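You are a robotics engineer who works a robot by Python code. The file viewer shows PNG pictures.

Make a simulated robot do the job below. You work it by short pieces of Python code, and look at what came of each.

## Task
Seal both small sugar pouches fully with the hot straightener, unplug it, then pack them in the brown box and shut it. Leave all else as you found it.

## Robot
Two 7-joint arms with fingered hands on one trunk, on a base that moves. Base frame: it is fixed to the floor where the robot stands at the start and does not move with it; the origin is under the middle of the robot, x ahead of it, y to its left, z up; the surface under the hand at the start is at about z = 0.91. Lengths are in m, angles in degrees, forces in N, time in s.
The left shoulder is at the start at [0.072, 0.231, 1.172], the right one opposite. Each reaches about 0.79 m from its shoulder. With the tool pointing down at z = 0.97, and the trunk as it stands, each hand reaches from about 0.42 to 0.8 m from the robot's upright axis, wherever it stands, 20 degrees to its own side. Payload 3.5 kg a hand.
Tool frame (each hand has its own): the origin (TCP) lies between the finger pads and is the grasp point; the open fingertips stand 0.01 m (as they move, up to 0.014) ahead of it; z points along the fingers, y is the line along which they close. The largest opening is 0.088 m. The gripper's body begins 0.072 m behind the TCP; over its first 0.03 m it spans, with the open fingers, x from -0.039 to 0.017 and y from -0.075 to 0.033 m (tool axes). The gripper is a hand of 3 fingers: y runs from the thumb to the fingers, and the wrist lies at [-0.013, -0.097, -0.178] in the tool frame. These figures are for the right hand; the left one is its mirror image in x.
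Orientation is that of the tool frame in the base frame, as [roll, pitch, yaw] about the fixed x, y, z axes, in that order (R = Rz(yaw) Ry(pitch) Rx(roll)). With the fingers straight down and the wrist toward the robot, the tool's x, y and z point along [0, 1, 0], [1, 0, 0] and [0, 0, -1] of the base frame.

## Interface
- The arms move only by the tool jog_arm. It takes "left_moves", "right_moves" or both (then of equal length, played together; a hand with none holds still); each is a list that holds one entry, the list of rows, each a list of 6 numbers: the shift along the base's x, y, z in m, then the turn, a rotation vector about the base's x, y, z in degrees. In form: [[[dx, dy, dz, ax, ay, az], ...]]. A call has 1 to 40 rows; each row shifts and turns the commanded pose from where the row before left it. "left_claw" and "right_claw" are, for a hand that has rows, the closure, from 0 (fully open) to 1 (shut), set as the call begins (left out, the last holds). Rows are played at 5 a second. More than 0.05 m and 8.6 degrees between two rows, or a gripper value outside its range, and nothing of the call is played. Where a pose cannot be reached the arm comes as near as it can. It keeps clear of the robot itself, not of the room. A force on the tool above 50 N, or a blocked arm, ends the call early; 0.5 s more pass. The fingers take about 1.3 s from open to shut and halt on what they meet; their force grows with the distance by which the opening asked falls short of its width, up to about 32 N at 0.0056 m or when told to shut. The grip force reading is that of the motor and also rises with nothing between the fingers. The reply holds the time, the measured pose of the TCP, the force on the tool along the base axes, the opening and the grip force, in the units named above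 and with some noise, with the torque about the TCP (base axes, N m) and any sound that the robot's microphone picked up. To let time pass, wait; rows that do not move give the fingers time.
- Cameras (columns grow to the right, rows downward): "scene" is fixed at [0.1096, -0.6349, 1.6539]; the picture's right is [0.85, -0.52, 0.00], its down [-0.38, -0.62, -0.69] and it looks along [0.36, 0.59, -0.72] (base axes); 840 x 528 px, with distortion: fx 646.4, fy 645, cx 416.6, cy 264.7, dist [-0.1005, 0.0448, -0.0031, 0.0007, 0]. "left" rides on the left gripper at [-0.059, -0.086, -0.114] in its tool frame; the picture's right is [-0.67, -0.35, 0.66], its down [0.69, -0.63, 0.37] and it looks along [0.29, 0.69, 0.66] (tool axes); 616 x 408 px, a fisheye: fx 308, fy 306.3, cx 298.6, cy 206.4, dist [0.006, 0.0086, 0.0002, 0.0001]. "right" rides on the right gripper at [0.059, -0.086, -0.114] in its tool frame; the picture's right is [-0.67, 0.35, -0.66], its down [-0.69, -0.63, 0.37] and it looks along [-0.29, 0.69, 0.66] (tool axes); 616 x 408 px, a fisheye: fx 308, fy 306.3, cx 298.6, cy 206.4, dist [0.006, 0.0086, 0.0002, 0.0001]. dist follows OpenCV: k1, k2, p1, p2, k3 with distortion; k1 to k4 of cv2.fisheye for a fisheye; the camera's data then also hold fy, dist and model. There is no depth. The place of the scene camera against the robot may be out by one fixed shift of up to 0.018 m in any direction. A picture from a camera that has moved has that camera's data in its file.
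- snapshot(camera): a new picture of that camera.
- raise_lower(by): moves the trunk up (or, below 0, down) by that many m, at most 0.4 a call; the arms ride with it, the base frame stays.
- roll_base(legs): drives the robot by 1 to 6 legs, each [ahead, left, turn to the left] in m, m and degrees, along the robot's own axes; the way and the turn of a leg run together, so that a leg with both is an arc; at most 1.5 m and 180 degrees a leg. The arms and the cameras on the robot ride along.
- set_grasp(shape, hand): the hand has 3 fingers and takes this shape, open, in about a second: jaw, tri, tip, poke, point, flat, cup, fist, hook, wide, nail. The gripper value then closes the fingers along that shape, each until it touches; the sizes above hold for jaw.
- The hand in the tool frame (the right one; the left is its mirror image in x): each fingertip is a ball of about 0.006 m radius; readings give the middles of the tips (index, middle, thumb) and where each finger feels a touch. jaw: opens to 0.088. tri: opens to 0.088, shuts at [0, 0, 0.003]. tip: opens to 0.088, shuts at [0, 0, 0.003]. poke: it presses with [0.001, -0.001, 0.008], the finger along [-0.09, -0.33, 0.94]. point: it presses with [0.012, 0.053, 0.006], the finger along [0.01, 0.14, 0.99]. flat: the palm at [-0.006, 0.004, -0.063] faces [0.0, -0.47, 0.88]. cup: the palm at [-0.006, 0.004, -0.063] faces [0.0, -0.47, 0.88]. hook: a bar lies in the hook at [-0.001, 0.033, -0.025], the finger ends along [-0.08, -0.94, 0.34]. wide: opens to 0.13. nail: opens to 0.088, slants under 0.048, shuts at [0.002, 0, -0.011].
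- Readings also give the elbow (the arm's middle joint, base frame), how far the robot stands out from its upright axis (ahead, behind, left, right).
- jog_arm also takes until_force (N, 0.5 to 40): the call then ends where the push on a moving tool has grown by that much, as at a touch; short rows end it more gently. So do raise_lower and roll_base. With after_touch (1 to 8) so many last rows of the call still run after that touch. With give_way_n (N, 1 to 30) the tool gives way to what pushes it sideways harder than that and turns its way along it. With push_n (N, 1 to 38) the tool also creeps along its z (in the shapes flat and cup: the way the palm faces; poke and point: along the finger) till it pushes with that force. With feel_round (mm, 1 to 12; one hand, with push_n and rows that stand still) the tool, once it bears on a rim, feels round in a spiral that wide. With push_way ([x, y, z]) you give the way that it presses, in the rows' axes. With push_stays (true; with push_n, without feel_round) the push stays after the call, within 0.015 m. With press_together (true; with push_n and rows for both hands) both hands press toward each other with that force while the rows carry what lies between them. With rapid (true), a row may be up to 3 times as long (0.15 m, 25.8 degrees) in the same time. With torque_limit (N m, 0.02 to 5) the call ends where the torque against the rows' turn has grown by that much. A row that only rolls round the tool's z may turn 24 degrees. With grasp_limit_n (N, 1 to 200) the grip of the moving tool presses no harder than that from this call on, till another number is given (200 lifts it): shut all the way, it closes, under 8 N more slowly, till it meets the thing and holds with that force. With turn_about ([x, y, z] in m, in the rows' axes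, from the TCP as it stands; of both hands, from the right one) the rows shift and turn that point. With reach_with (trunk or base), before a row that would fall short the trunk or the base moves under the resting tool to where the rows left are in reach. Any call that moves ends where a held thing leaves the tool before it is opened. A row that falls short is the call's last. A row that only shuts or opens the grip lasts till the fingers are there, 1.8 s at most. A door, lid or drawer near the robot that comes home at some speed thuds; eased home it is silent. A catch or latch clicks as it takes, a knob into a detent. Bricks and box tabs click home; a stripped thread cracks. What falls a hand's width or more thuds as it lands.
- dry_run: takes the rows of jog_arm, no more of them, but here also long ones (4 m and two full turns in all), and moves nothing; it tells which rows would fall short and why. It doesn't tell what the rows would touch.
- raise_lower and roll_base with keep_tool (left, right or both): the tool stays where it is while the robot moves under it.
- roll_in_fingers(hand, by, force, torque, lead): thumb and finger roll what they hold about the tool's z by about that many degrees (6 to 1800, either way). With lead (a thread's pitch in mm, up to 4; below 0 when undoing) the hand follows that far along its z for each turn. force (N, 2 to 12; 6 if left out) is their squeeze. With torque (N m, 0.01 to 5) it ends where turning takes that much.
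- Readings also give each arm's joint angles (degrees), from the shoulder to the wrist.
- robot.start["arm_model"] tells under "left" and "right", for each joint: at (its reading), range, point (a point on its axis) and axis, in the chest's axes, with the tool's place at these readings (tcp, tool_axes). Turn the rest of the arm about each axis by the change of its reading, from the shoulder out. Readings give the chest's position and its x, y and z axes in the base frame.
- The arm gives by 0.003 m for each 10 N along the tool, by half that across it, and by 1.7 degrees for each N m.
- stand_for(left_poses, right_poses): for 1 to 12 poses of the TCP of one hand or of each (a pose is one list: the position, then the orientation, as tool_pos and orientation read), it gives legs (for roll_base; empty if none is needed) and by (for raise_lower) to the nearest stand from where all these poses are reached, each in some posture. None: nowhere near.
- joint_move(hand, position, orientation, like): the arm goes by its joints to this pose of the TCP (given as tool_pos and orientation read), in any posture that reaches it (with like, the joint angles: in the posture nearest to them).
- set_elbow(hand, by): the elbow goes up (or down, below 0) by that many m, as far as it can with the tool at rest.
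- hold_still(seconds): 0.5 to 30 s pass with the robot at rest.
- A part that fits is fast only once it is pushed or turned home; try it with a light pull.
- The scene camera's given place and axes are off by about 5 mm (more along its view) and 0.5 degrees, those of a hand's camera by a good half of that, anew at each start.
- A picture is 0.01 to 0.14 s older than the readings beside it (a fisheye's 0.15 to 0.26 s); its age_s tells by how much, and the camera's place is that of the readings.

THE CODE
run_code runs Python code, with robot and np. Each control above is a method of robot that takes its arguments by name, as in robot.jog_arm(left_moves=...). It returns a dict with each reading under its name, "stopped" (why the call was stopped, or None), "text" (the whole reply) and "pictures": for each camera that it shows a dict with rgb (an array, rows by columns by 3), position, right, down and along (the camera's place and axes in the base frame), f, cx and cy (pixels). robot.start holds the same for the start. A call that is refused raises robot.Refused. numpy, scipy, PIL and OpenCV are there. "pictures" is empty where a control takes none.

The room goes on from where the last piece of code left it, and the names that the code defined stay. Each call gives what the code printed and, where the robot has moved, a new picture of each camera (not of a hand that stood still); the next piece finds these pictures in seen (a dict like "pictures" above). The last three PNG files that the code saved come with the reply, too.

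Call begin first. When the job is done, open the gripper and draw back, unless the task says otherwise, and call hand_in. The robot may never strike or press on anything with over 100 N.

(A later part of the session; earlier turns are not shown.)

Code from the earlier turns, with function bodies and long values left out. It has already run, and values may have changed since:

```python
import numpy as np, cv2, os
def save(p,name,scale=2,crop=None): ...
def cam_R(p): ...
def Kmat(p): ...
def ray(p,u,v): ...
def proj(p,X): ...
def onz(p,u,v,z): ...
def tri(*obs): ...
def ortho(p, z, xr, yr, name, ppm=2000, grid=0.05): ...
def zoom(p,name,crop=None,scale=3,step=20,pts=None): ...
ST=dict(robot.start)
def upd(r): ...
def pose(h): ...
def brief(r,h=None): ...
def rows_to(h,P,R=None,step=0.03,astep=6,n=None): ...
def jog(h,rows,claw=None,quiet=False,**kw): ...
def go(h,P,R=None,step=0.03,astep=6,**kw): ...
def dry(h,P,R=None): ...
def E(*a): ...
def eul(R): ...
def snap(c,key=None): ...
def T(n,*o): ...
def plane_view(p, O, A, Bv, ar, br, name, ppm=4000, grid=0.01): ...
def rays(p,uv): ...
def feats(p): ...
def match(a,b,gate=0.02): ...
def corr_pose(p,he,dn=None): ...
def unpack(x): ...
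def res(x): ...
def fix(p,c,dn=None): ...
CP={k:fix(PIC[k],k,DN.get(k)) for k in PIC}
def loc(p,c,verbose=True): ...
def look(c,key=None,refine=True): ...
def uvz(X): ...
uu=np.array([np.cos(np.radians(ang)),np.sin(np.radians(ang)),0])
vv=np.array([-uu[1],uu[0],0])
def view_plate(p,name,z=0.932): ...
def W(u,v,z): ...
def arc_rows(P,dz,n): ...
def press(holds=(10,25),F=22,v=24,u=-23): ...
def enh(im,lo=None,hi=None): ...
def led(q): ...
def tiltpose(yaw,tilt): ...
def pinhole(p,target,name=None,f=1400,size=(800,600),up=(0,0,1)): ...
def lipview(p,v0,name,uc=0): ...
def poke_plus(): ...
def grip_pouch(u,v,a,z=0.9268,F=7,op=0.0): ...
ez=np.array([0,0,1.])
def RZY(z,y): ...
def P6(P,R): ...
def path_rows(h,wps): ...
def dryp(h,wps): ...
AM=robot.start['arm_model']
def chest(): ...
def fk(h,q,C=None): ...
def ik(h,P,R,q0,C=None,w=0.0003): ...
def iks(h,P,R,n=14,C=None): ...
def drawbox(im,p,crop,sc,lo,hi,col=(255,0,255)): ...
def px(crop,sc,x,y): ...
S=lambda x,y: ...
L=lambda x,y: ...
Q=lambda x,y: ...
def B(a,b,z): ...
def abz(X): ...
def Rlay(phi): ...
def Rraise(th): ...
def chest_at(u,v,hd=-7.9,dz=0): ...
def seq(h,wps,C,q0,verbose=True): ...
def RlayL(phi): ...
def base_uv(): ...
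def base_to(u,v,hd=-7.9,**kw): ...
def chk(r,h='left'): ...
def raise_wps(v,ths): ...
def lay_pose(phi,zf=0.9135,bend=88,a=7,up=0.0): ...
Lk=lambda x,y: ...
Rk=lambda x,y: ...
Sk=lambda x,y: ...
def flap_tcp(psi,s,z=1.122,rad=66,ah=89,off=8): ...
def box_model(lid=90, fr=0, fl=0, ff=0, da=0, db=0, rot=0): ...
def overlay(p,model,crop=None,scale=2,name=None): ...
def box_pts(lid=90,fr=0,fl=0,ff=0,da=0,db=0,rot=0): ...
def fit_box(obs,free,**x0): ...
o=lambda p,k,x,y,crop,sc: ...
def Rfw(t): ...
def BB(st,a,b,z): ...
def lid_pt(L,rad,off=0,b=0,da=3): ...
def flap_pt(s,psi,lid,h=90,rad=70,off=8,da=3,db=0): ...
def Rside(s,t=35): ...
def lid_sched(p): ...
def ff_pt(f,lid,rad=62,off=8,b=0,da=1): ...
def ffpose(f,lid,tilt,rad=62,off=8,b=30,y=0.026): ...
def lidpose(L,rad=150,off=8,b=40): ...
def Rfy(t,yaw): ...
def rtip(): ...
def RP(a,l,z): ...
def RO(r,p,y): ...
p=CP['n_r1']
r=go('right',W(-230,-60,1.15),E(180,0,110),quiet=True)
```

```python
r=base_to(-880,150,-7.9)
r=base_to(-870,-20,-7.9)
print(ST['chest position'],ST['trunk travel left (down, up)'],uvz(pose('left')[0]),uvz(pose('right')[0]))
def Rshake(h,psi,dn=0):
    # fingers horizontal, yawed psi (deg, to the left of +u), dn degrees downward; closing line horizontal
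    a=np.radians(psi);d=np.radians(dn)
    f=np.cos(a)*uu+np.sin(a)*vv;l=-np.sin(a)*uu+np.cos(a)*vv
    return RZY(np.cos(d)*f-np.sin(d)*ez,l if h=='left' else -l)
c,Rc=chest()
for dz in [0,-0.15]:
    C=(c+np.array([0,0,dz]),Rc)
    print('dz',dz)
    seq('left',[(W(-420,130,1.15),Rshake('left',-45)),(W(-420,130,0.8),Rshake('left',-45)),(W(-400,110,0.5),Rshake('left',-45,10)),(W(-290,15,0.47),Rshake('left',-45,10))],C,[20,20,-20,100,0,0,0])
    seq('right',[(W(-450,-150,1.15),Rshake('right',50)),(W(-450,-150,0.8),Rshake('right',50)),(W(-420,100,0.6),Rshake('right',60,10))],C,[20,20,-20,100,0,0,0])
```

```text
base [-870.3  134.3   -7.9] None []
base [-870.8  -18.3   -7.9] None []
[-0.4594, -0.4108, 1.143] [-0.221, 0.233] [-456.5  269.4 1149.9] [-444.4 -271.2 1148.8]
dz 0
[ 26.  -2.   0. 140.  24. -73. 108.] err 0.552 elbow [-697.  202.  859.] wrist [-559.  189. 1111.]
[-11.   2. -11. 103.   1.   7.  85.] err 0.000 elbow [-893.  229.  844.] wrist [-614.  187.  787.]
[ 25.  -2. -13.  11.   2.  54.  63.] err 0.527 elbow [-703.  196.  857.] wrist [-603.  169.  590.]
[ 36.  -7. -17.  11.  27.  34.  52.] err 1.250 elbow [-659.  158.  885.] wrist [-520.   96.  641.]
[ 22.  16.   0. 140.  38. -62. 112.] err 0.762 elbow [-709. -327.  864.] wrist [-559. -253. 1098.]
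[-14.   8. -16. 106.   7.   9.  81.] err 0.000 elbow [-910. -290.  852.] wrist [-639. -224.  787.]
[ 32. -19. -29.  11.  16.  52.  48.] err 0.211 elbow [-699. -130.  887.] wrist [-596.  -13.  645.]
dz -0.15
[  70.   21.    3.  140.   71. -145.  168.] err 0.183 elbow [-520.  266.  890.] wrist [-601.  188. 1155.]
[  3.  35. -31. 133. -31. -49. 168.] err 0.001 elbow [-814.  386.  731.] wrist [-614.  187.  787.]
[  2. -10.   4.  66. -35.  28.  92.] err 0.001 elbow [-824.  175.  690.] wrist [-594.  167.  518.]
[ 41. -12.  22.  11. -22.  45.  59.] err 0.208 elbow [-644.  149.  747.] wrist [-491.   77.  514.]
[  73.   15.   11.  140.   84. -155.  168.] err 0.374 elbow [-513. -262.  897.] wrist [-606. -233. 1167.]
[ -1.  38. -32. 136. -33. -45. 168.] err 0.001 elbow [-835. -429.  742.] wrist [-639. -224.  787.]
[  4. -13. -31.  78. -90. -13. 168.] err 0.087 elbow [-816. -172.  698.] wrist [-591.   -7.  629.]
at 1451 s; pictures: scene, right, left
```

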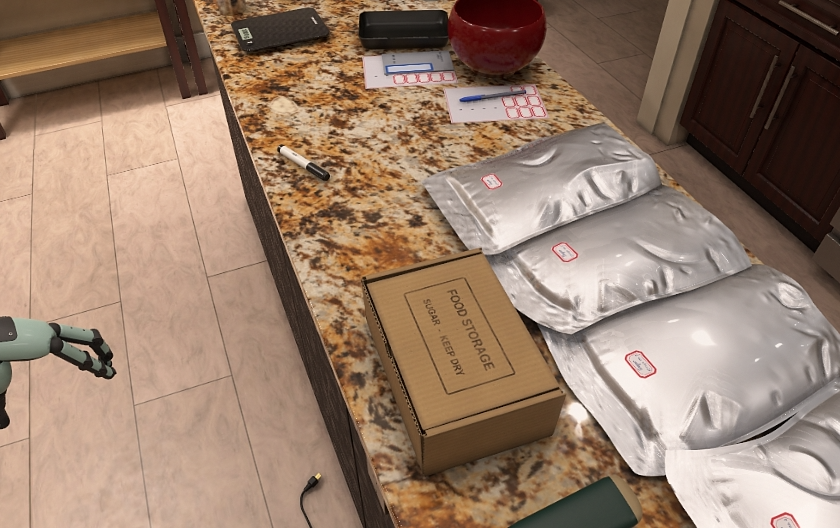

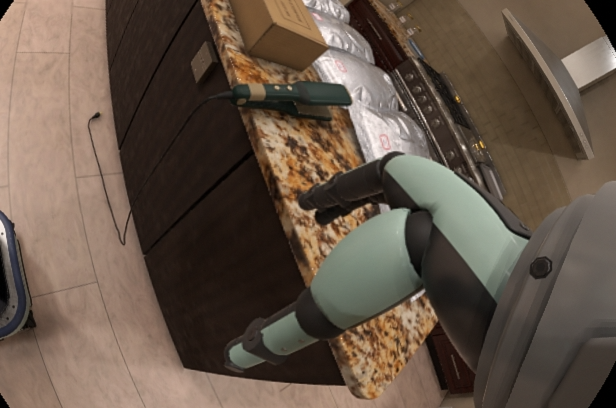

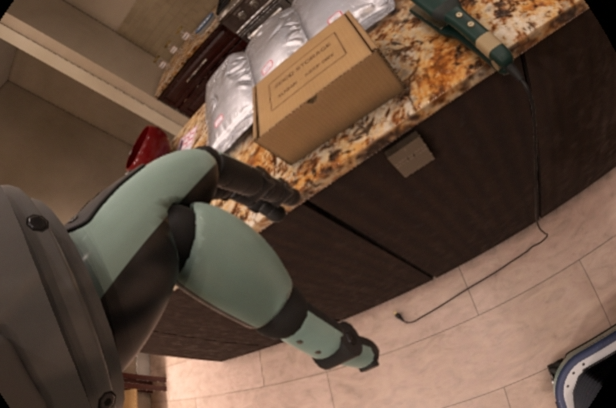

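```python
pr=look('right','c_r1');pl=look('left','c_l1')
def gam(p,g=0.5,k=1.0):
    q=dict(p);q['rgb']=np.clip(255*k*(p['rgb']/255.)**g,0,255).astype(np.uint8);return q
zoom(gam(pr,0.6,1.6),'a.png',crop=(60,60,280,280),scale=4.5,step=20);zoom(gam(pl,0.6,1.6),'b.png',crop=(380,30,616,340),scale=3.5,step=20)
```

```text
loc 422 [ 0.6 -0.9 -0.7] [-0.   -0.02 -0.13]
loc 398 [-0.1 -0.2 -0. ] [ 0.04 -0.11 -0.08]
at 1455 s; pictures: a.png, b.png
```

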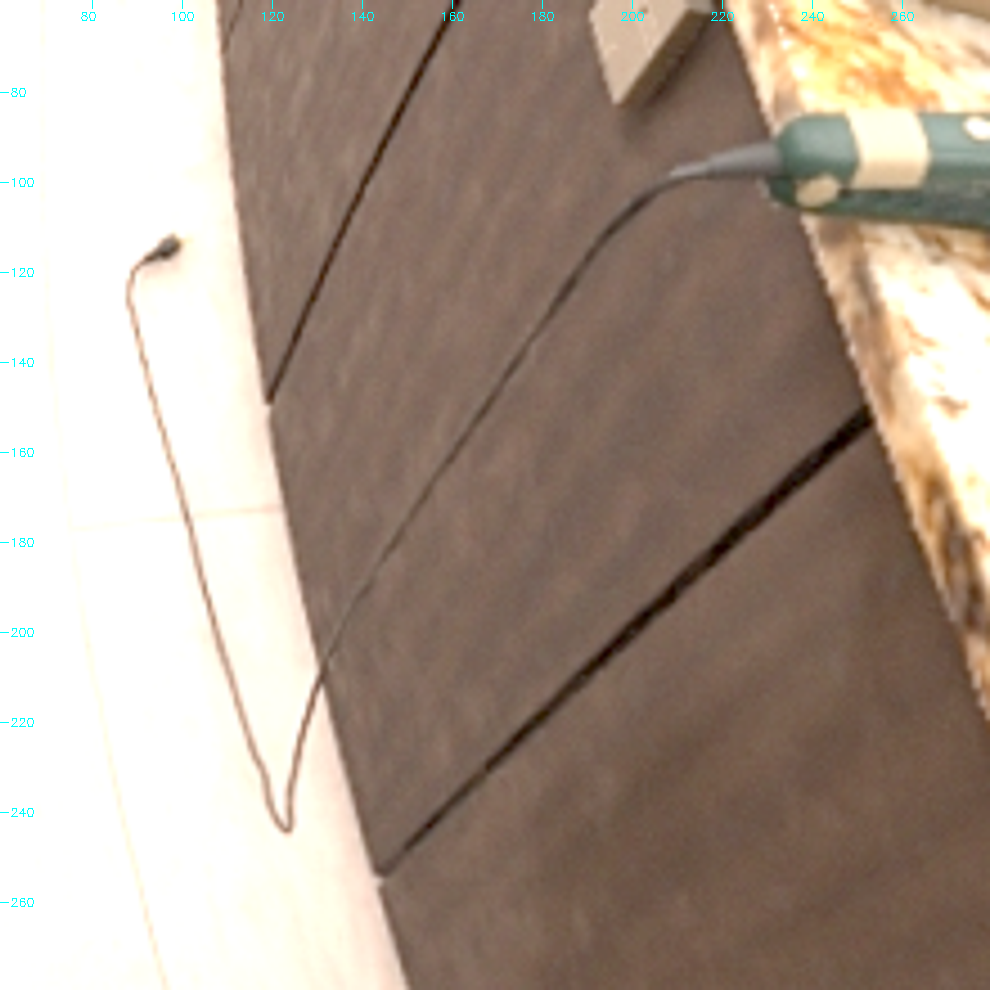

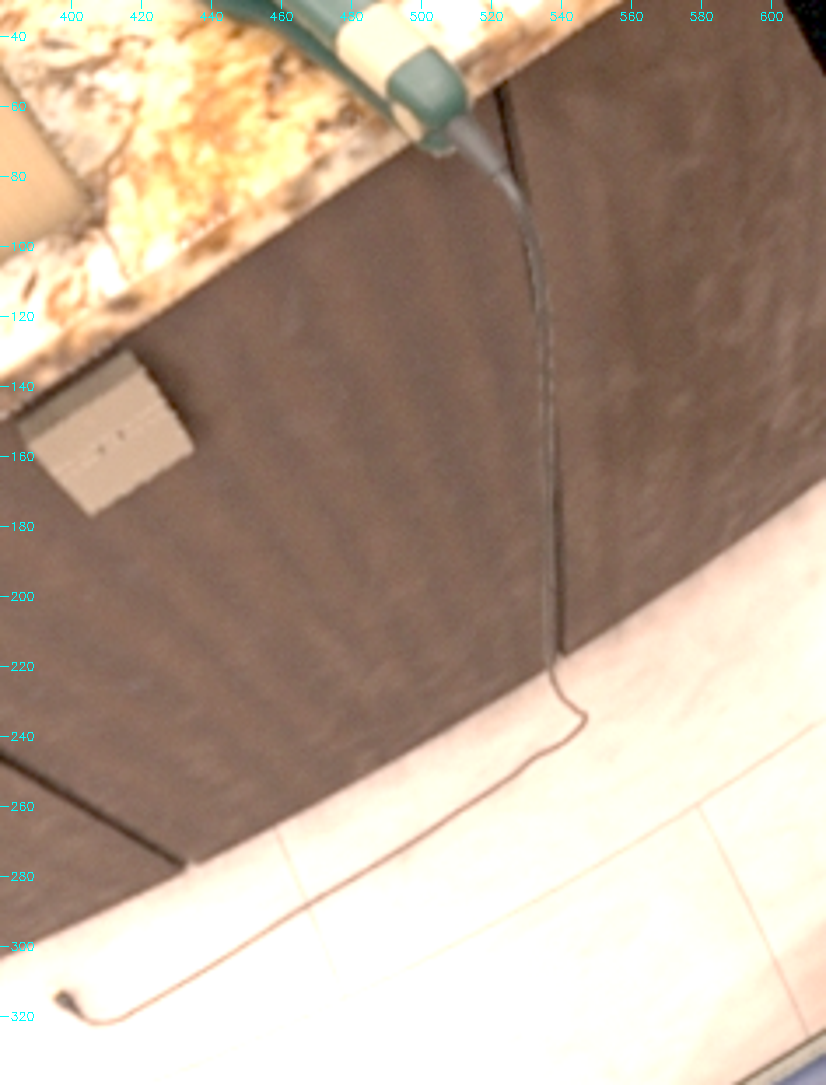

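```python
def tri_curve(p1,c1,p2,c2,verbose=True):
    c2=np.array(c2,float);dense=np.concatenate([np.linspace(c2[i],c2[i+1],40) for i in range(len(c2)-1)])
    D2=np.array([ray(p2,*x) for x in dense]);out=[]
    for x in c1:
        d1=ray(p1,*x);n=np.cross(d1,p2['position']-p1['position']);n/=np.linalg.norm(n)
        k=np.argmin(np.abs(D2@n));X,e=tri((p1,*x),(p2,*dense[k]));out.append(X)
        if verbose: print(x,np.round(dense[k],1),uvz(X),e)
    return np.array(out)
def px(pts,crop,scale): return [(crop[0]+a/scale-.5,crop[1]+b/scale-.5) for a,b in pts]
cr=px([(700,168),(650,193),(610,235),(560,300),(500,388),(440,475),(380,563),(330,655),(300,730)],(60,60),4.5)
cl=px([(480,152),(505,178),(524,210),(537,260),(545,330),(547,400),(548,500),(549,600),(550,660),(560,695),(585,715)],(380,30),3.5)
X=tri_curve(pr,[tuple(np.round(x,1)) for x in cr],pl,cl)
```

```text
(np.float64(215.1), np.float64(96.8)) [523.8  80.4] [-254.6   26.   919.6] [[-0.0, 0.0], [-0.0, -0.0]]
(np.float64(203.9), np.float64(102.4)) [530.5  94.3] [-266.9   26.8  901.4] [[0.0, -0.0], [0.0, 0.0]]
(np.float64(195.1), np.float64(111.7)) [533.5 108.4] [-270.1   27.4  872.8] [[0.0, -0.0], [0.0, 0.0]]
(np.float64(183.9), np.float64(126.2)) [535.3 127.9] [-270.4   28.7  824.5] [[0.1, -0.0], [0.0, 0.1]]
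(np.float64(170.6), np.float64(145.7)) [535.9 152.6] [-268.1   31.3  748.4] [[-0.1, 0.0], [-0.0, -0.1]]
(np.float64(157.3), np.float64(165.1)) [536.1 176. ] [-267.    34.1  658. ] [[-0.1, 0.0], [-0.0, -0.1]]
(np.float64(143.9), np.float64(184.6)) [536.3 198.7] [-268.2   36.9  547.2] [[-0.0, 0.0], [-0.0, -0.0]]
(np.float64(132.8), np.float64(205.1)) [536.6 218.1] [-266.    35.7  408.1] [[0.0, -0.0], [0.0, 0.0]]
(np.float64(126.2), np.float64(221.7)) [540.2 228.7] [-267.1   22.6  296.8] [[0.0, -0.0], [0.0, 0.0]]
at 1455 s; pictures: none, as the robot has not moved
```

```python
r=robot.raise_lower(by=-0.18);brief(r)
print(ST['chest position'],uvz(ST['chest position']),ST['chest axes'],ST['trunk travel left (down, up)'],ST['stands out'],uvz(pose('left')[0]),uvz(pose('right')[0]))
```

```text
t 1460.2 stopped: None
  left [-0.0258, -0.1813, 0.9713] [-179.8, 0.4, 95.7] F [0.7, 0.1, 0.0] T [0.01, -0.02, 0.01] gap 0.082 grip 0.1 q [103.4, 111.7, -25.4, 137.2, 147.7, -122.5, 114.4] elb [-0.2103, 0.0728, 1.0406]
  right [-0.0876, -0.7189, 0.9716] [180.0, -0.5, 115.2] F [-0.2, -0.2, -0.1] T [-0.04, -0.01, -0.02] gap 0.0823 grip 0.1 q [32.7, 104.5, 41.0, 126.2, 146.8, -99.4, 54.8] elb [-0.3379, -0.9543, 1.0077]
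[-0.3737, -0.4223, 0.9364] [-769.9  -16.7  936.4] [[0.8931, -0.1216, -0.4332], [0.135, 0.9909, 0.0], [0.4292, -0.0585, 0.9013]] [-0.041, 0.413] [0.488, 0.257, 0.582, 0.59] [-458.4  269.9  971.3] [-445.8 -271.1  971.6]
at 1460 s; pictures: scene, right, left
```

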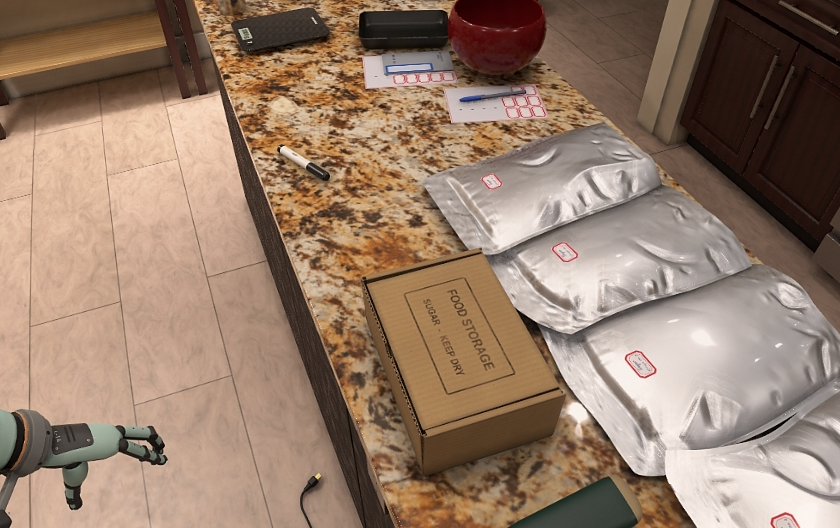

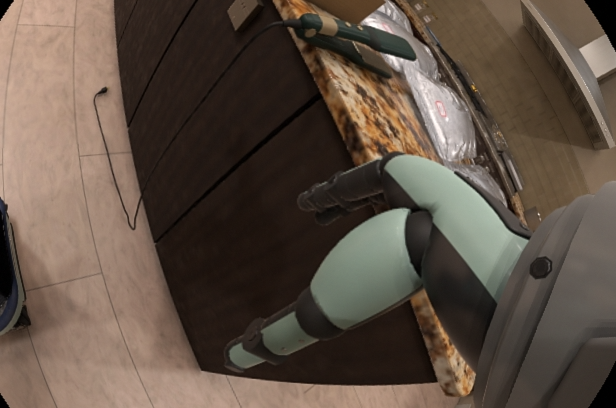

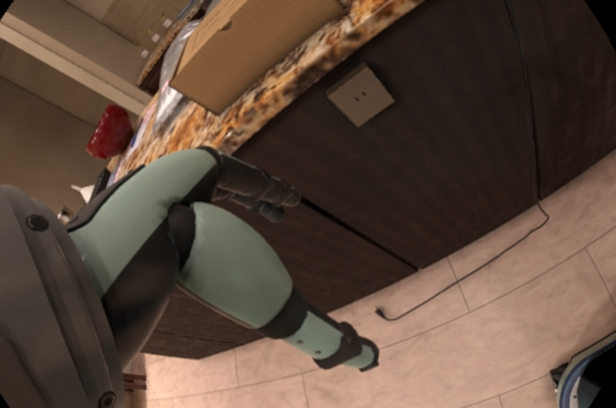

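```python
C=chest()
print('left')
oL=seq('left',[(W(-430,200,0.6),Rshake('left',-40,10)),(W(-330,90,0.48),Rshake('left',-40,10)),(W(-267,36,0.48),Rshake('left',-40,10)),(W(-330,120,0.55),Rshake('left',-40,10)),(W(-350,160,0.75),Rshake('left',-40,0)),(W(-350,160,0.95),Rshake('left',-40,-10)),(W(-350,140,1.1),Rshake('left',-45,-20)),(W(-340,120,1.2),Rshake('left',-45,-30))],C,[20,20,-20,90,0,0,80])
print('right')
oR=seq('right',[(W(-430,-150,0.62),Rshake('right',50,10)),(W(-380,30,0.6),Rshake('right',55,10)),(W(-340,120,0.6),Rshake('right',55,10)),(W(-350,-120,0.8),Rshake('right',45,0)),(W(-350,-150,1.0),Rshake('right',45,-10))],C,[20,20,-20,90,0,0,80])
print(ST['left_joint angles'],ST['right_joint angles'])
```

```text
left
[-14.   5.  -4. 124.   4.  -3.  85.] err 0.000 elbow [-910.  251.  674.] wrist [-628.  240.  618.]
[ 11. -12.  -0.  83.  -5.  16.  69.] err 0.000 elbow [-783.  161.  628.] wrist [-528.  130.  498.]
[ 26. -19.   8.  69.  -7.  18.  61.] err 0.000 elbow [-714.  122.  635.] wrist [-465.   76.  498.]
[  6.  -9.  -3. 102.   4.  -1.  71.] err 0.000 elbow [-808.  176.  630.] wrist [-528.  160.  568.]
[  5.  -8.  -1. 139.  16. -33.  83.] err 0.000 elbow [-815.  181.  632.] wrist [-548.  200.  737.]
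[ 35.   6.   0. 140.   2. -46. 120.] err 0.674 elbow [-652.  237.  625.] wrist [-480.  192.  852.]
[  78.   35.    0.  140.   41. -104.  163.] err 0.464 elbow [-456.  321.  799.] wrist [-493.  191. 1052.]
[  92.   28.   -3.  137.   32. -111.  168.] err 0.000 elbow [-421.  262.  849.] wrist [-513.  156. 1100.]
right
[-12.   7. -14. 128.   2.  -9.  85.] err 0.000 elbow [-897. -286.  668.] wrist [-618. -224.  638.]
[  1. -18. -23. 106. -12.  -7.  74.] err 0.000 elbow [-831. -152.  654.] wrist [-561.  -60.  618.]
[ 18. -19. -29.  88. -78. -21. 152.] err 0.001 elbow [-753. -138.  642.] wrist [-521.   30.  618.]
[  9. -19. -10. 140.  13. -40.  77.] err 0.109 elbow [-792. -151.  643.] wrist [-538. -173.  776.]
[ 53.   1.   0. 140.  11. -71. 119.] err 0.700 elbow [-567. -215.  661.] wrist [-471. -186.  930.]
[103.4, 111.7, -25.4, 137.2, 147.7, -122.5, 114.4] [32.7, 104.5, 41.0, 126.2, 146.8, -99.4, 54.8]
at 1460 s; pictures: none, as the robot has not moved
```

```python
r=base_to(-1020,-18,-7.9)
def jm(h,P,R,like=None):
    kw=dict(hand=h,position=[float(x) for x in P],orientation=[float(x) for x in R.as_euler('xyz',degrees=True)])
    if like is not None: kw['like']=[float(x) for x in like]
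    r=robot.joint_move(**kw);upd(r);chk(r,h);return r
try:
    jm('left',W(-550,230,0.62),Rshake('left',-35,10),[-10,8,-4,120,4,-3,85])
except robot.Refused as e: print('refused',e)
try:
    jm('right',W(-550,-230,0.62),Rshake('right',40,10),[-10,8,-10,120,2,-9,85])
except robot.Refused as e: print('refused',e)
print(uvz(ST['left_elbow']),uvz(ST['right_elbow']),ST['stands out'])
```

```text
base [-1023.7   -17.     -7.9] None []
[-550.8  230.2  620.3] [-179.6, 80.1, 137.4] F [-0.3, 0.3, -0.2] gap 0.0817 q [-10.   2.   2. 127.  12. -11.  82.]  
[-549.  -229.7  619.7] [-179.9, -79.8, 31.8] F [0.6, -0.6, -0.7] gap 0.0823 q [-10.   4.  -2. 127.   8. -11.  86.]  
[-1040.7   235.    662.1] [-1031.5  -277.4   660.8] [0.514, 0.249, 0.32, 0.309]
at 1471 s; pictures: scene, right, left
```

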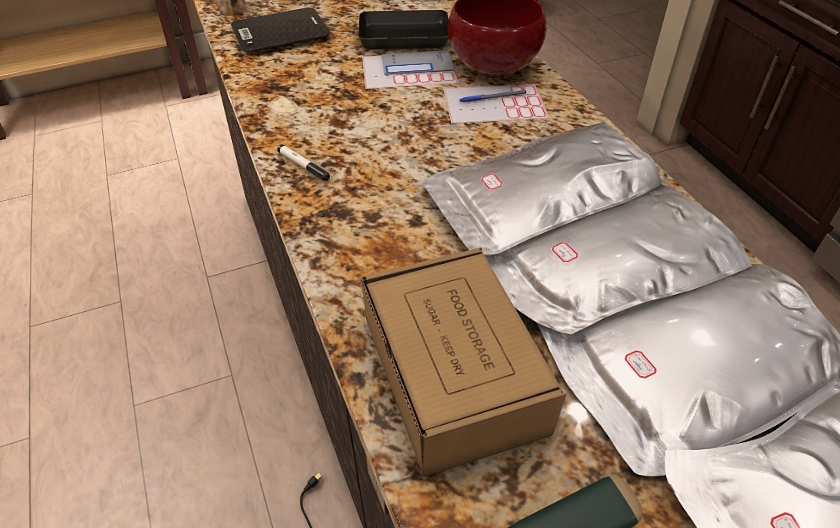

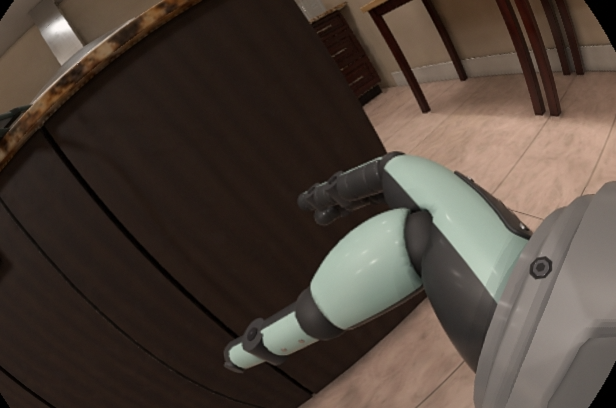

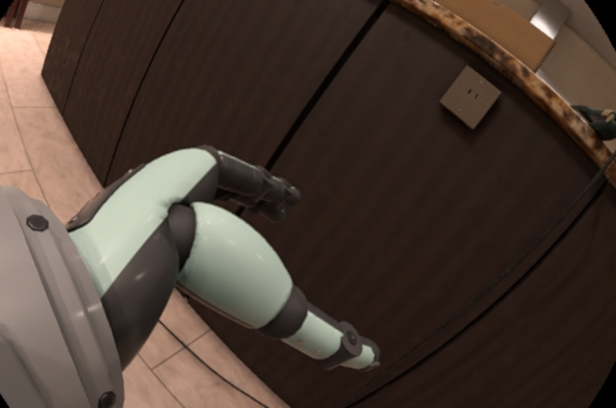

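```python
r=base_to(-880,-18,-7.9)
RL=Rshake('left',-40,5);zl=RL.apply([0,0,1])
Pc=W(-267,36,0.48)
r=go('left',Pc-0.07*zl,RL,claw=0.3,quiet=True,until_force=4);chk(r)
r=go('right',W(-400,-110,0.52),Rshake('right',75,5),quiet=True,until_force=4);chk(r,'right')
pr=look('right','c_r2',refine=False);pl=look('left','c_l2',refine=False)
zoom(gam(pr,0.6,1.6),'a.png',scale=2,step=40,pts=[W(-267,36,z) for z in (0.35,0.4,0.45,0.5,0.55,0.6)]);zoom(gam(pl,0.6,1.6),'b.png',scale=2,step=40,pts=[W(-267,36,z) for z in (0.35,0.4,0.45,0.5,0.55,0.6)])
```

```text
base [-880.3  -17.7   -7.6] None []
[-368.2  163.1  561.7] [-179.1, 82.2, 135.9] F [0.0, 0.5, -0.7] gap 0.0622 q [ -1.  -5.  -2. 109.   4.   1.  76.]  ["left hand out of reach, approached as far as the arm can: row 4 (row 4: the arm would meet the robot's body; short by 0.013 m and 0.0 degrees)"]
[-401.1 -110.   519.2] [-179.1, -85.1, 66.1] F [-0.7, -0.2, -0.1] gap 0.0823 q [ 14.  32. -31.  94.   9.  20.  88.]
at 1486 s; pictures: scene, right, left, a.png, b.png
```

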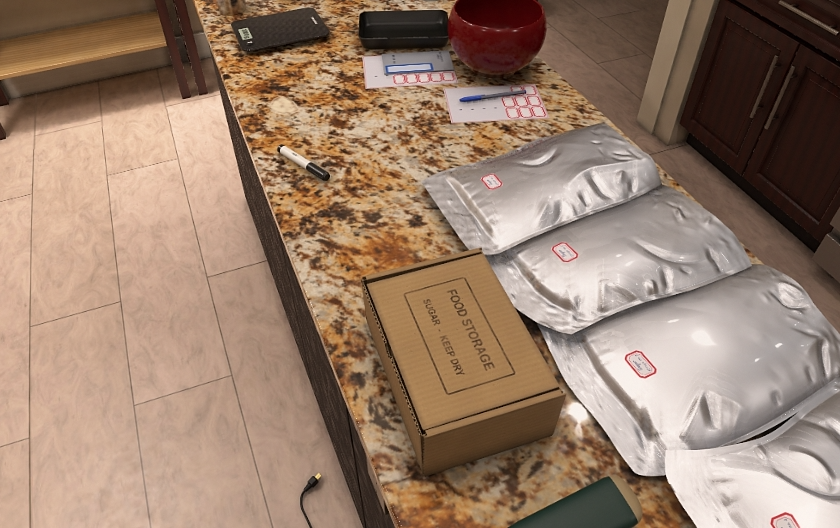

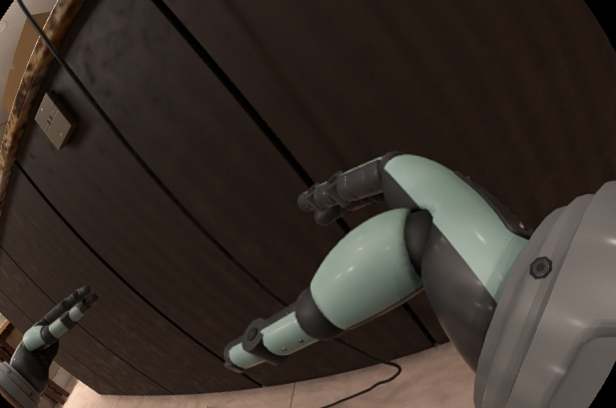

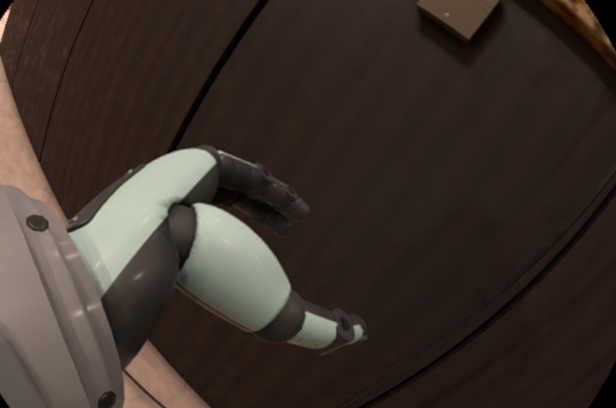

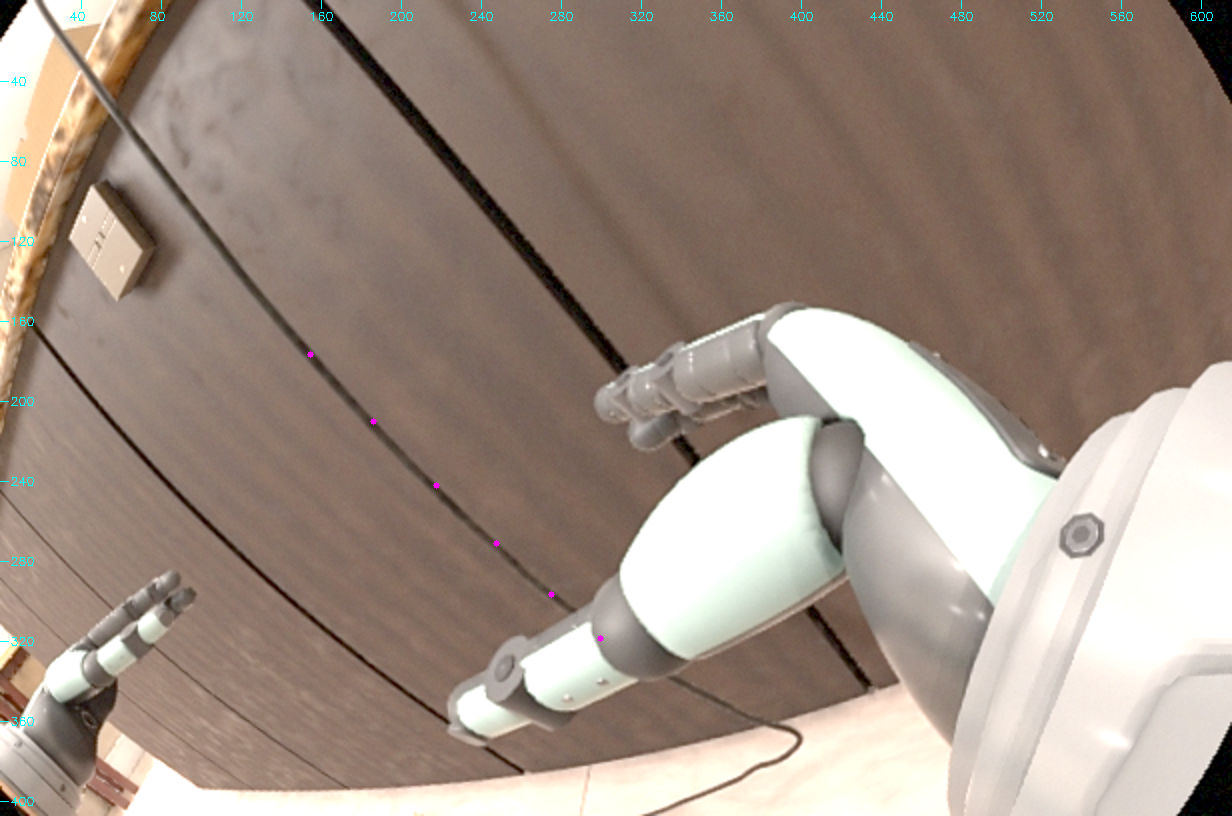

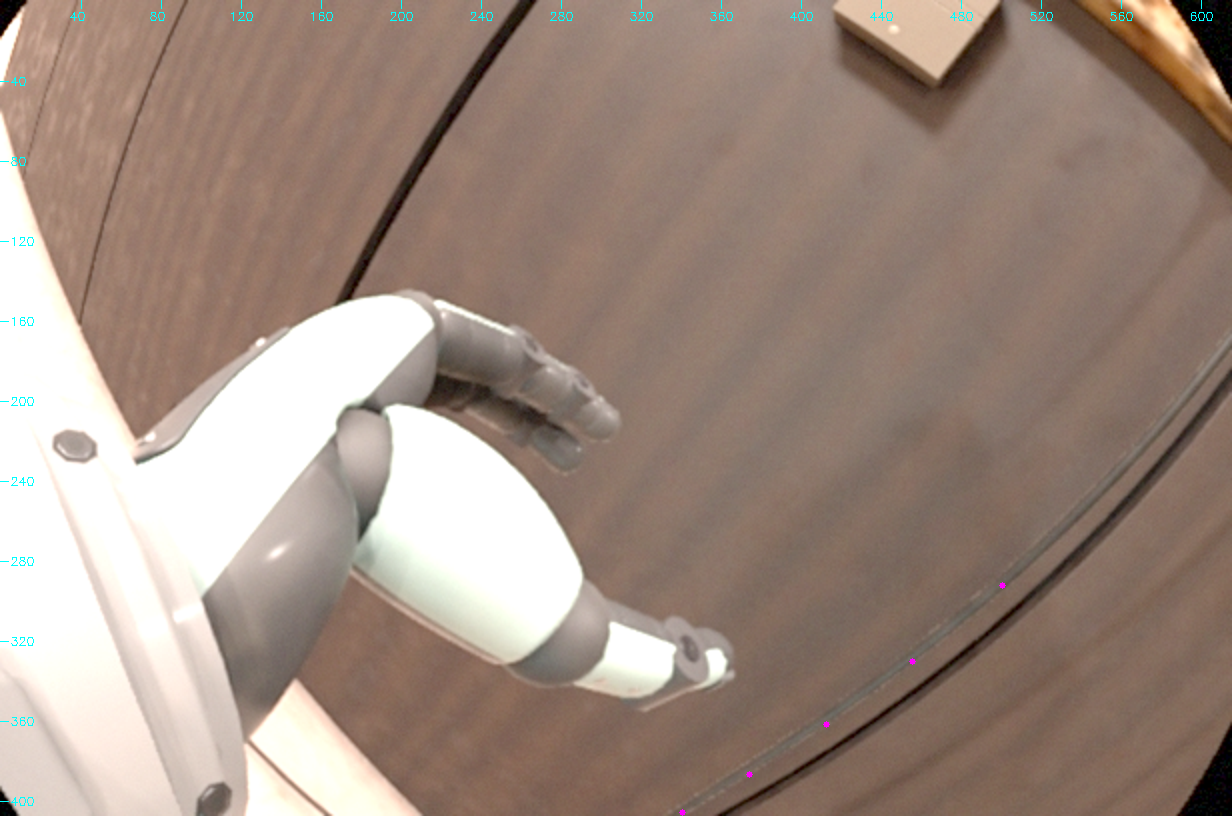

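```python
r=go('left',W(-390,200,0.56),RL,quiet=True);chk(r)
r=base_to(-880,-110,-7.9)
r=robot.set_elbow(hand='left',by=0.04);upd(r);chk(r)
dryp('left',[(Pc-0.07*zl,RL),(Pc,RL)]);
r=go('left',Pc-0.06*zl,RL,claw=0.3,quiet=True,until_force=4);chk(r)
r=go('right',W(-400,-110,0.52),Rshake('right',75,5),quiet=True,until_force=4);chk(r,'right')
pr=look('right','c_r2',refine=False);pl=look('left','c_l2',refine=False)
pts=[W(-267,36,z) for z in (0.4,0.44,0.48,0.52,0.56,0.6)]
zoom(gam(pr,0.6,1.6),'a.png',scale=2,step=40,pts=pts);zoom(gam(pl,0.6,1.6),'b.png',scale=2,step=40,pts=pts)
```

```text
[-390.1  201.4  559.2] [-179.6, 84.9, 132.5] F [0.2, 0.0, 0.4] gap 0.0622 q [ -4.   6.  -3. 109.   8.   8.  80.]  
base [-878.3 -107.7   -7.8] None []
[-389.2  107.2  559.3] [178.3, 85.1, 130.2] F [0.1, 0.2, -0.1] gap 0.0621 q [  6.  40. -32. 109.  80.  47.  10.]  
every row is in reach
left fingertips at the last pose, as now bent (base frame): [[0.161, -0.419, 0.485], [0.16, -0.418, 0.471], [0.104, -0.468, 0.48]]
[-312.6   72.1  485.9] [178.3, 85.1, 130.2] F [-0.5, -0.6, 0.5] gap 0.0621 q [ 23.  30. -38.  82.  71.  48.  23.]  
[-401.2 -112.4  518.7] [-179.3, -85.1, 66.4] F [-0.1, -0.1, 0.2] gap 0.0823 q [ 17.  18. -33.  92.   8.  13.  82.]
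at 1499 s; pictures: scene, left, a.png, b.png
```

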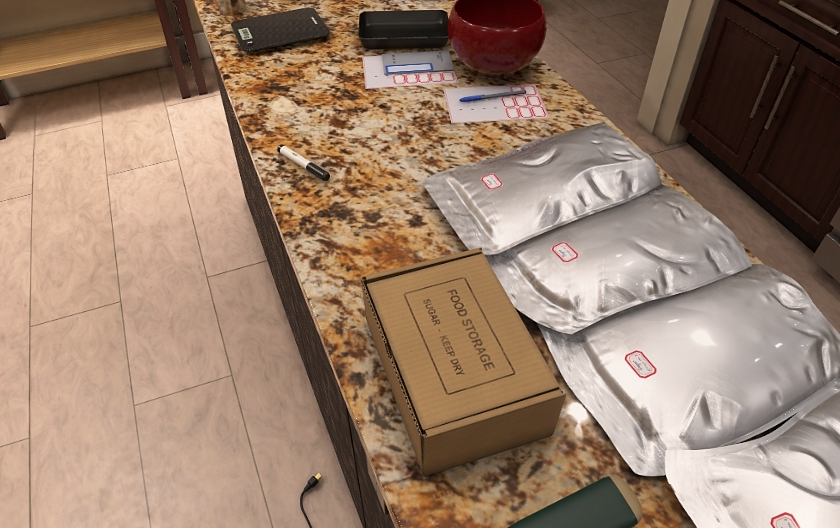

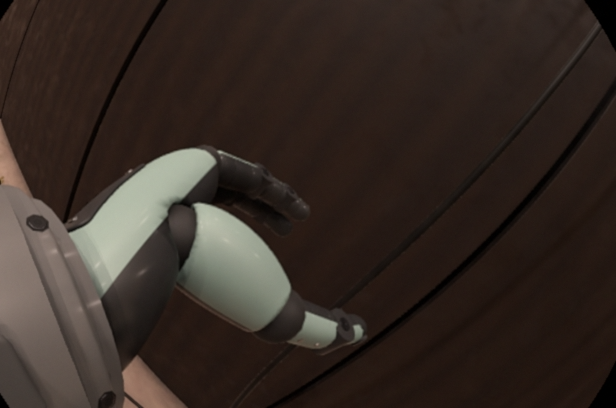

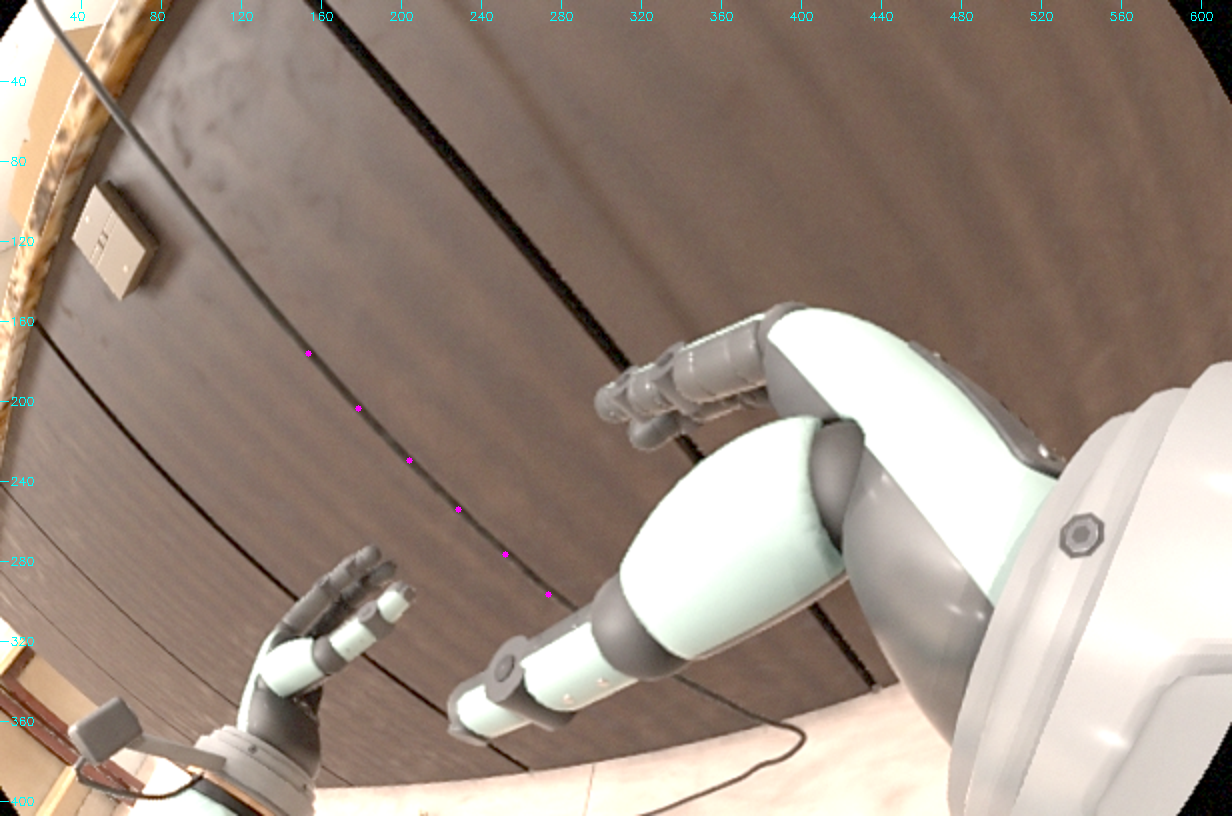

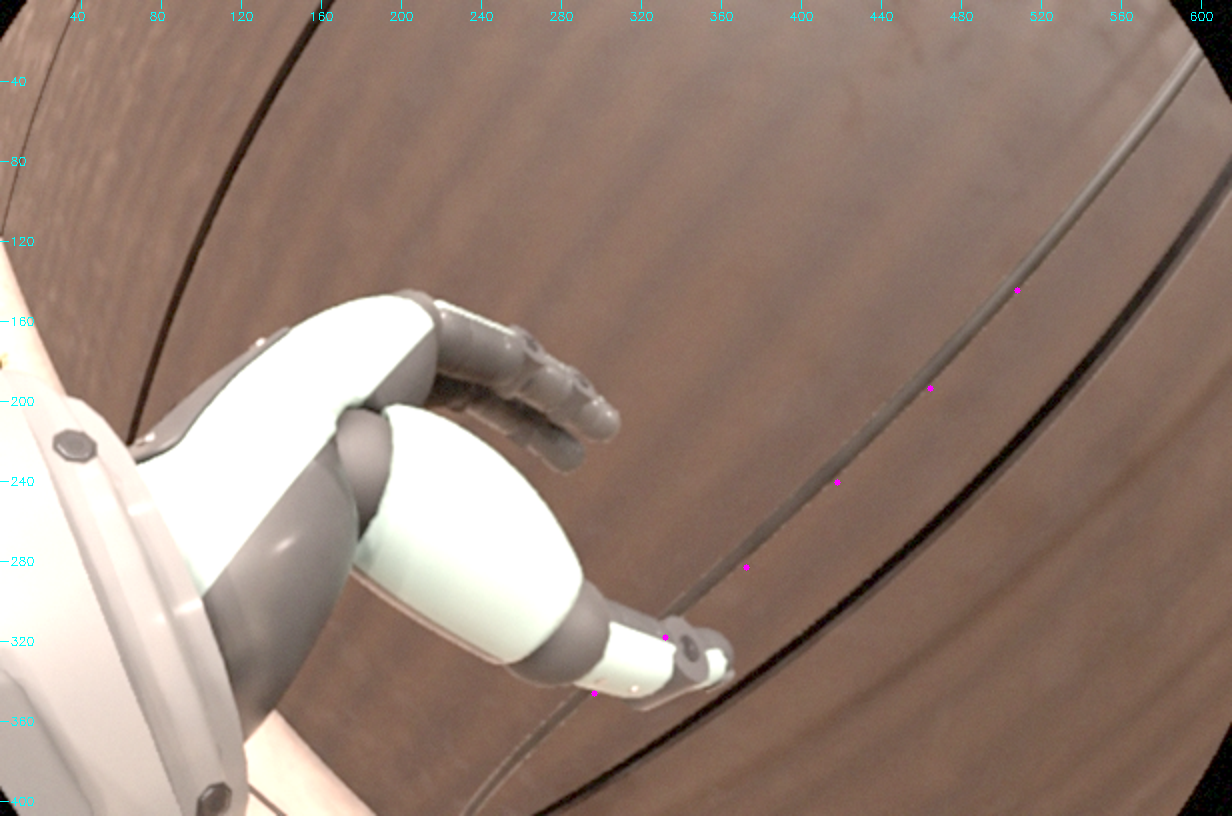

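```python
cl=px([(1100,185),(1012,286),(922,381),(828,472),(738,555),(680,603)],(0,0),2)
cr=px([(200,218),(250,283),(310,352),(360,406),(411,458),(461,506),(508,550),(560,594)],(0,0),2)
X=tri_curve(pl,cl,pr,cr)
Pc=X[3]+(X[4]-X[3])*(0.48-X[3][2])/(X[4][2]-X[3][2]);print(uvz(Pc))
r=go('left',Pc+0.002*zl,RL,step=0.01,quiet=True,until_force=3);chk(r)
pr=look('right','c_r3',refine=False);pl=look('left','c_l3',refine=False)
P,R=pose('left');pts=[P+R.apply([x,0,-0.002]) for x in (-0.06,-0.03,0,0.03)]
zoom(gam(pr,0.6,1.6),'a.png',crop=(120,160,340,360),scale=4,step=20,pts=pts);zoom(gam(pl,0.6,1.6),'b.png',scale=2,step=40,pts=pts)
```

```text
(549.5, 92.0) [126.8 143.7] [-264.8   35.9  645.9] [[0.1, -0.2], [0.1, 0.1]]
(505.5, 142.5) [154.5 175.5] [-263.9   37.3  600.3] [[-0.2, 0.2], [-0.1, -0.1]]
(460.5, 190.0) [179.5 202.5] [-262.7   38.4  559.9] [[0.0, -0.0], [0.0, 0.0]]
(413.5, 235.5) [205.  228.5] [-261.2   39.2  519.2] [[-0.2, 0.2], [-0.1, -0.1]]
(368.5, 277.0) [230.  252.5] [-259.8   39.4  478.1] [[-0.1, 0.1], [-0.0, -0.1]]
(339.5, 301.0) [246.3 267.7] [-258.5   40.1  449.6] [[0.1, -0.1], [0.0, 0.1]]
[-259.9   39.4  480. ]
[-258.1   39.2  478.8] [-179.2, 84.7, 132.9] F [-0.6, 0.2, -0.3] gap 0.0621 q [ 33.  24. -38.  70.  72.  46.  24.]
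at 1502 s; pictures: scene, left, a.png, b.png
```

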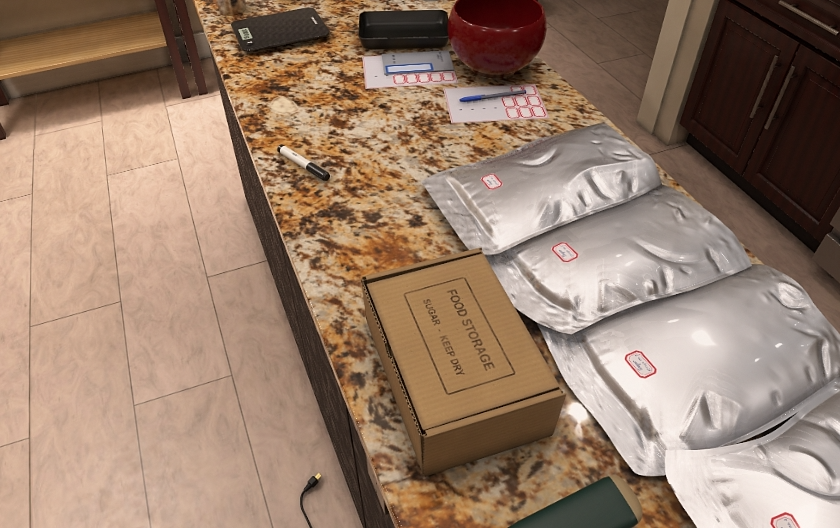

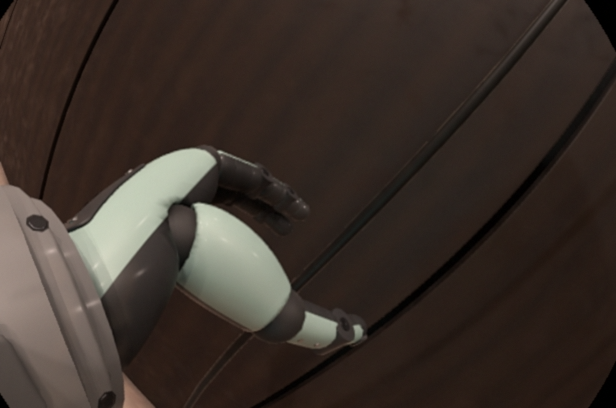

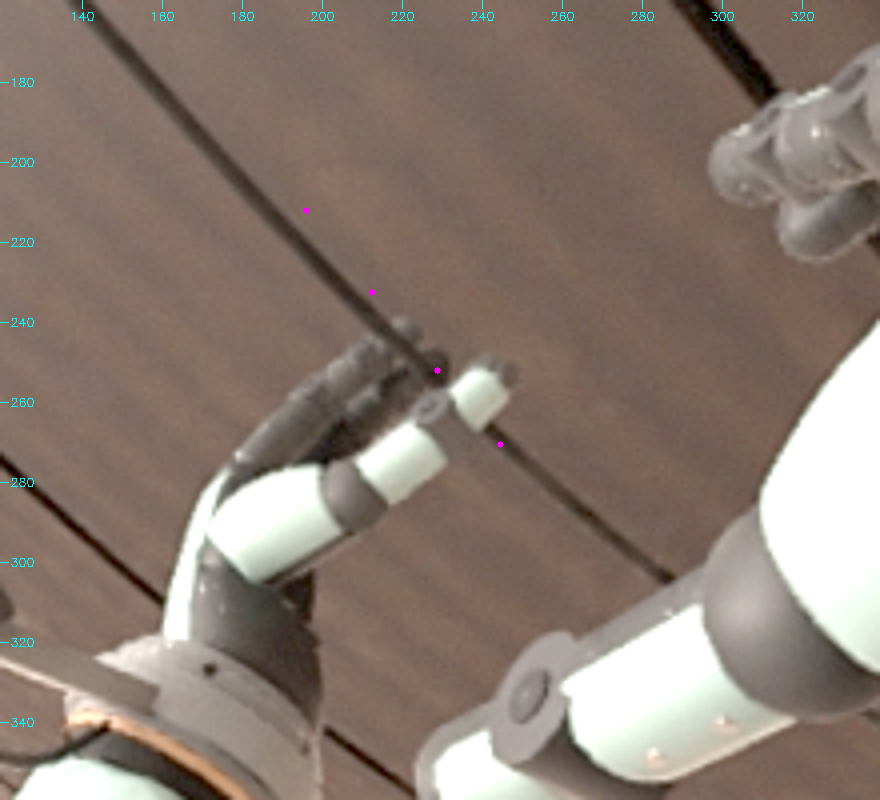

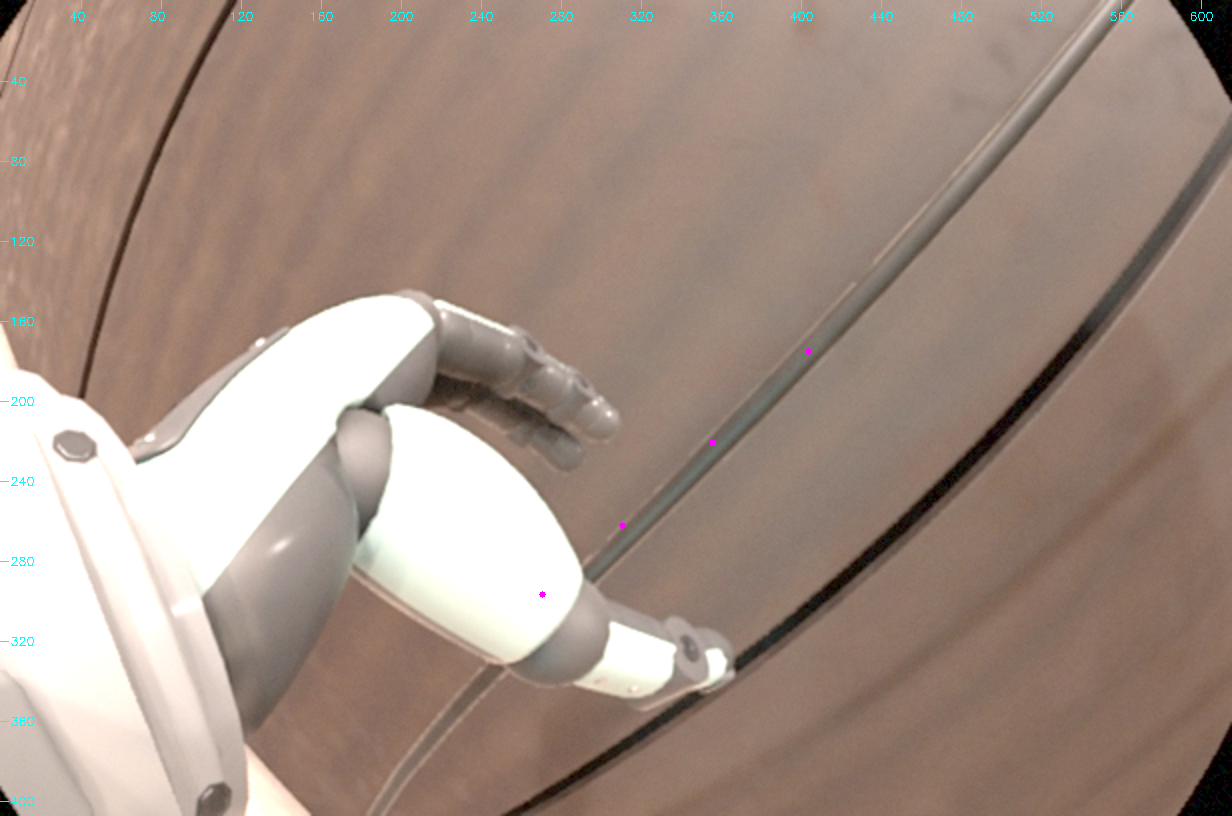

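```python
r=jog('left',[[0]*6]*2,claw=0.8,quiet=True);chk(r)
r=jog('left',[[0]*6]*6,claw=1.0,quiet=True,grasp_limit_n=12);chk(r);print(r['left_fingertips'],r.get('left_touch'),r['left_grip_force'])
pr=look('right','c_r3',refine=False);pl=look('left','c_l3',refine=False)
zoom(gam(pr,0.6,1.6),'a.png',crop=(120,160,340,360),scale=4,step=20);zoom(gam(pl,0.6,1.6),'b.png',scale=2,step=40)
```

```text
[-257.5   37.7  479.4] [-179.2, 84.7, 132.9] F [0.6, 0.3, 0.2] gap 0.0164 q [ 33.  23. -38.  70.  72.  46.  24.]  
[-257.5   37.7  479.4] [-179.2, 84.7, 132.9] F [-0.7, -0.1, 0.2] gap 0.0 q [ 33.  23. -38.  70.  72.  46.  24.]  
[[-0.0063, 0.0041, 0.0044], [0.0084, 0.002, 0.0034], [-0.0004, -0.0029, 0.0027]] None 12.6
at 1507 s; pictures: scene, left, a.png, b.png
```

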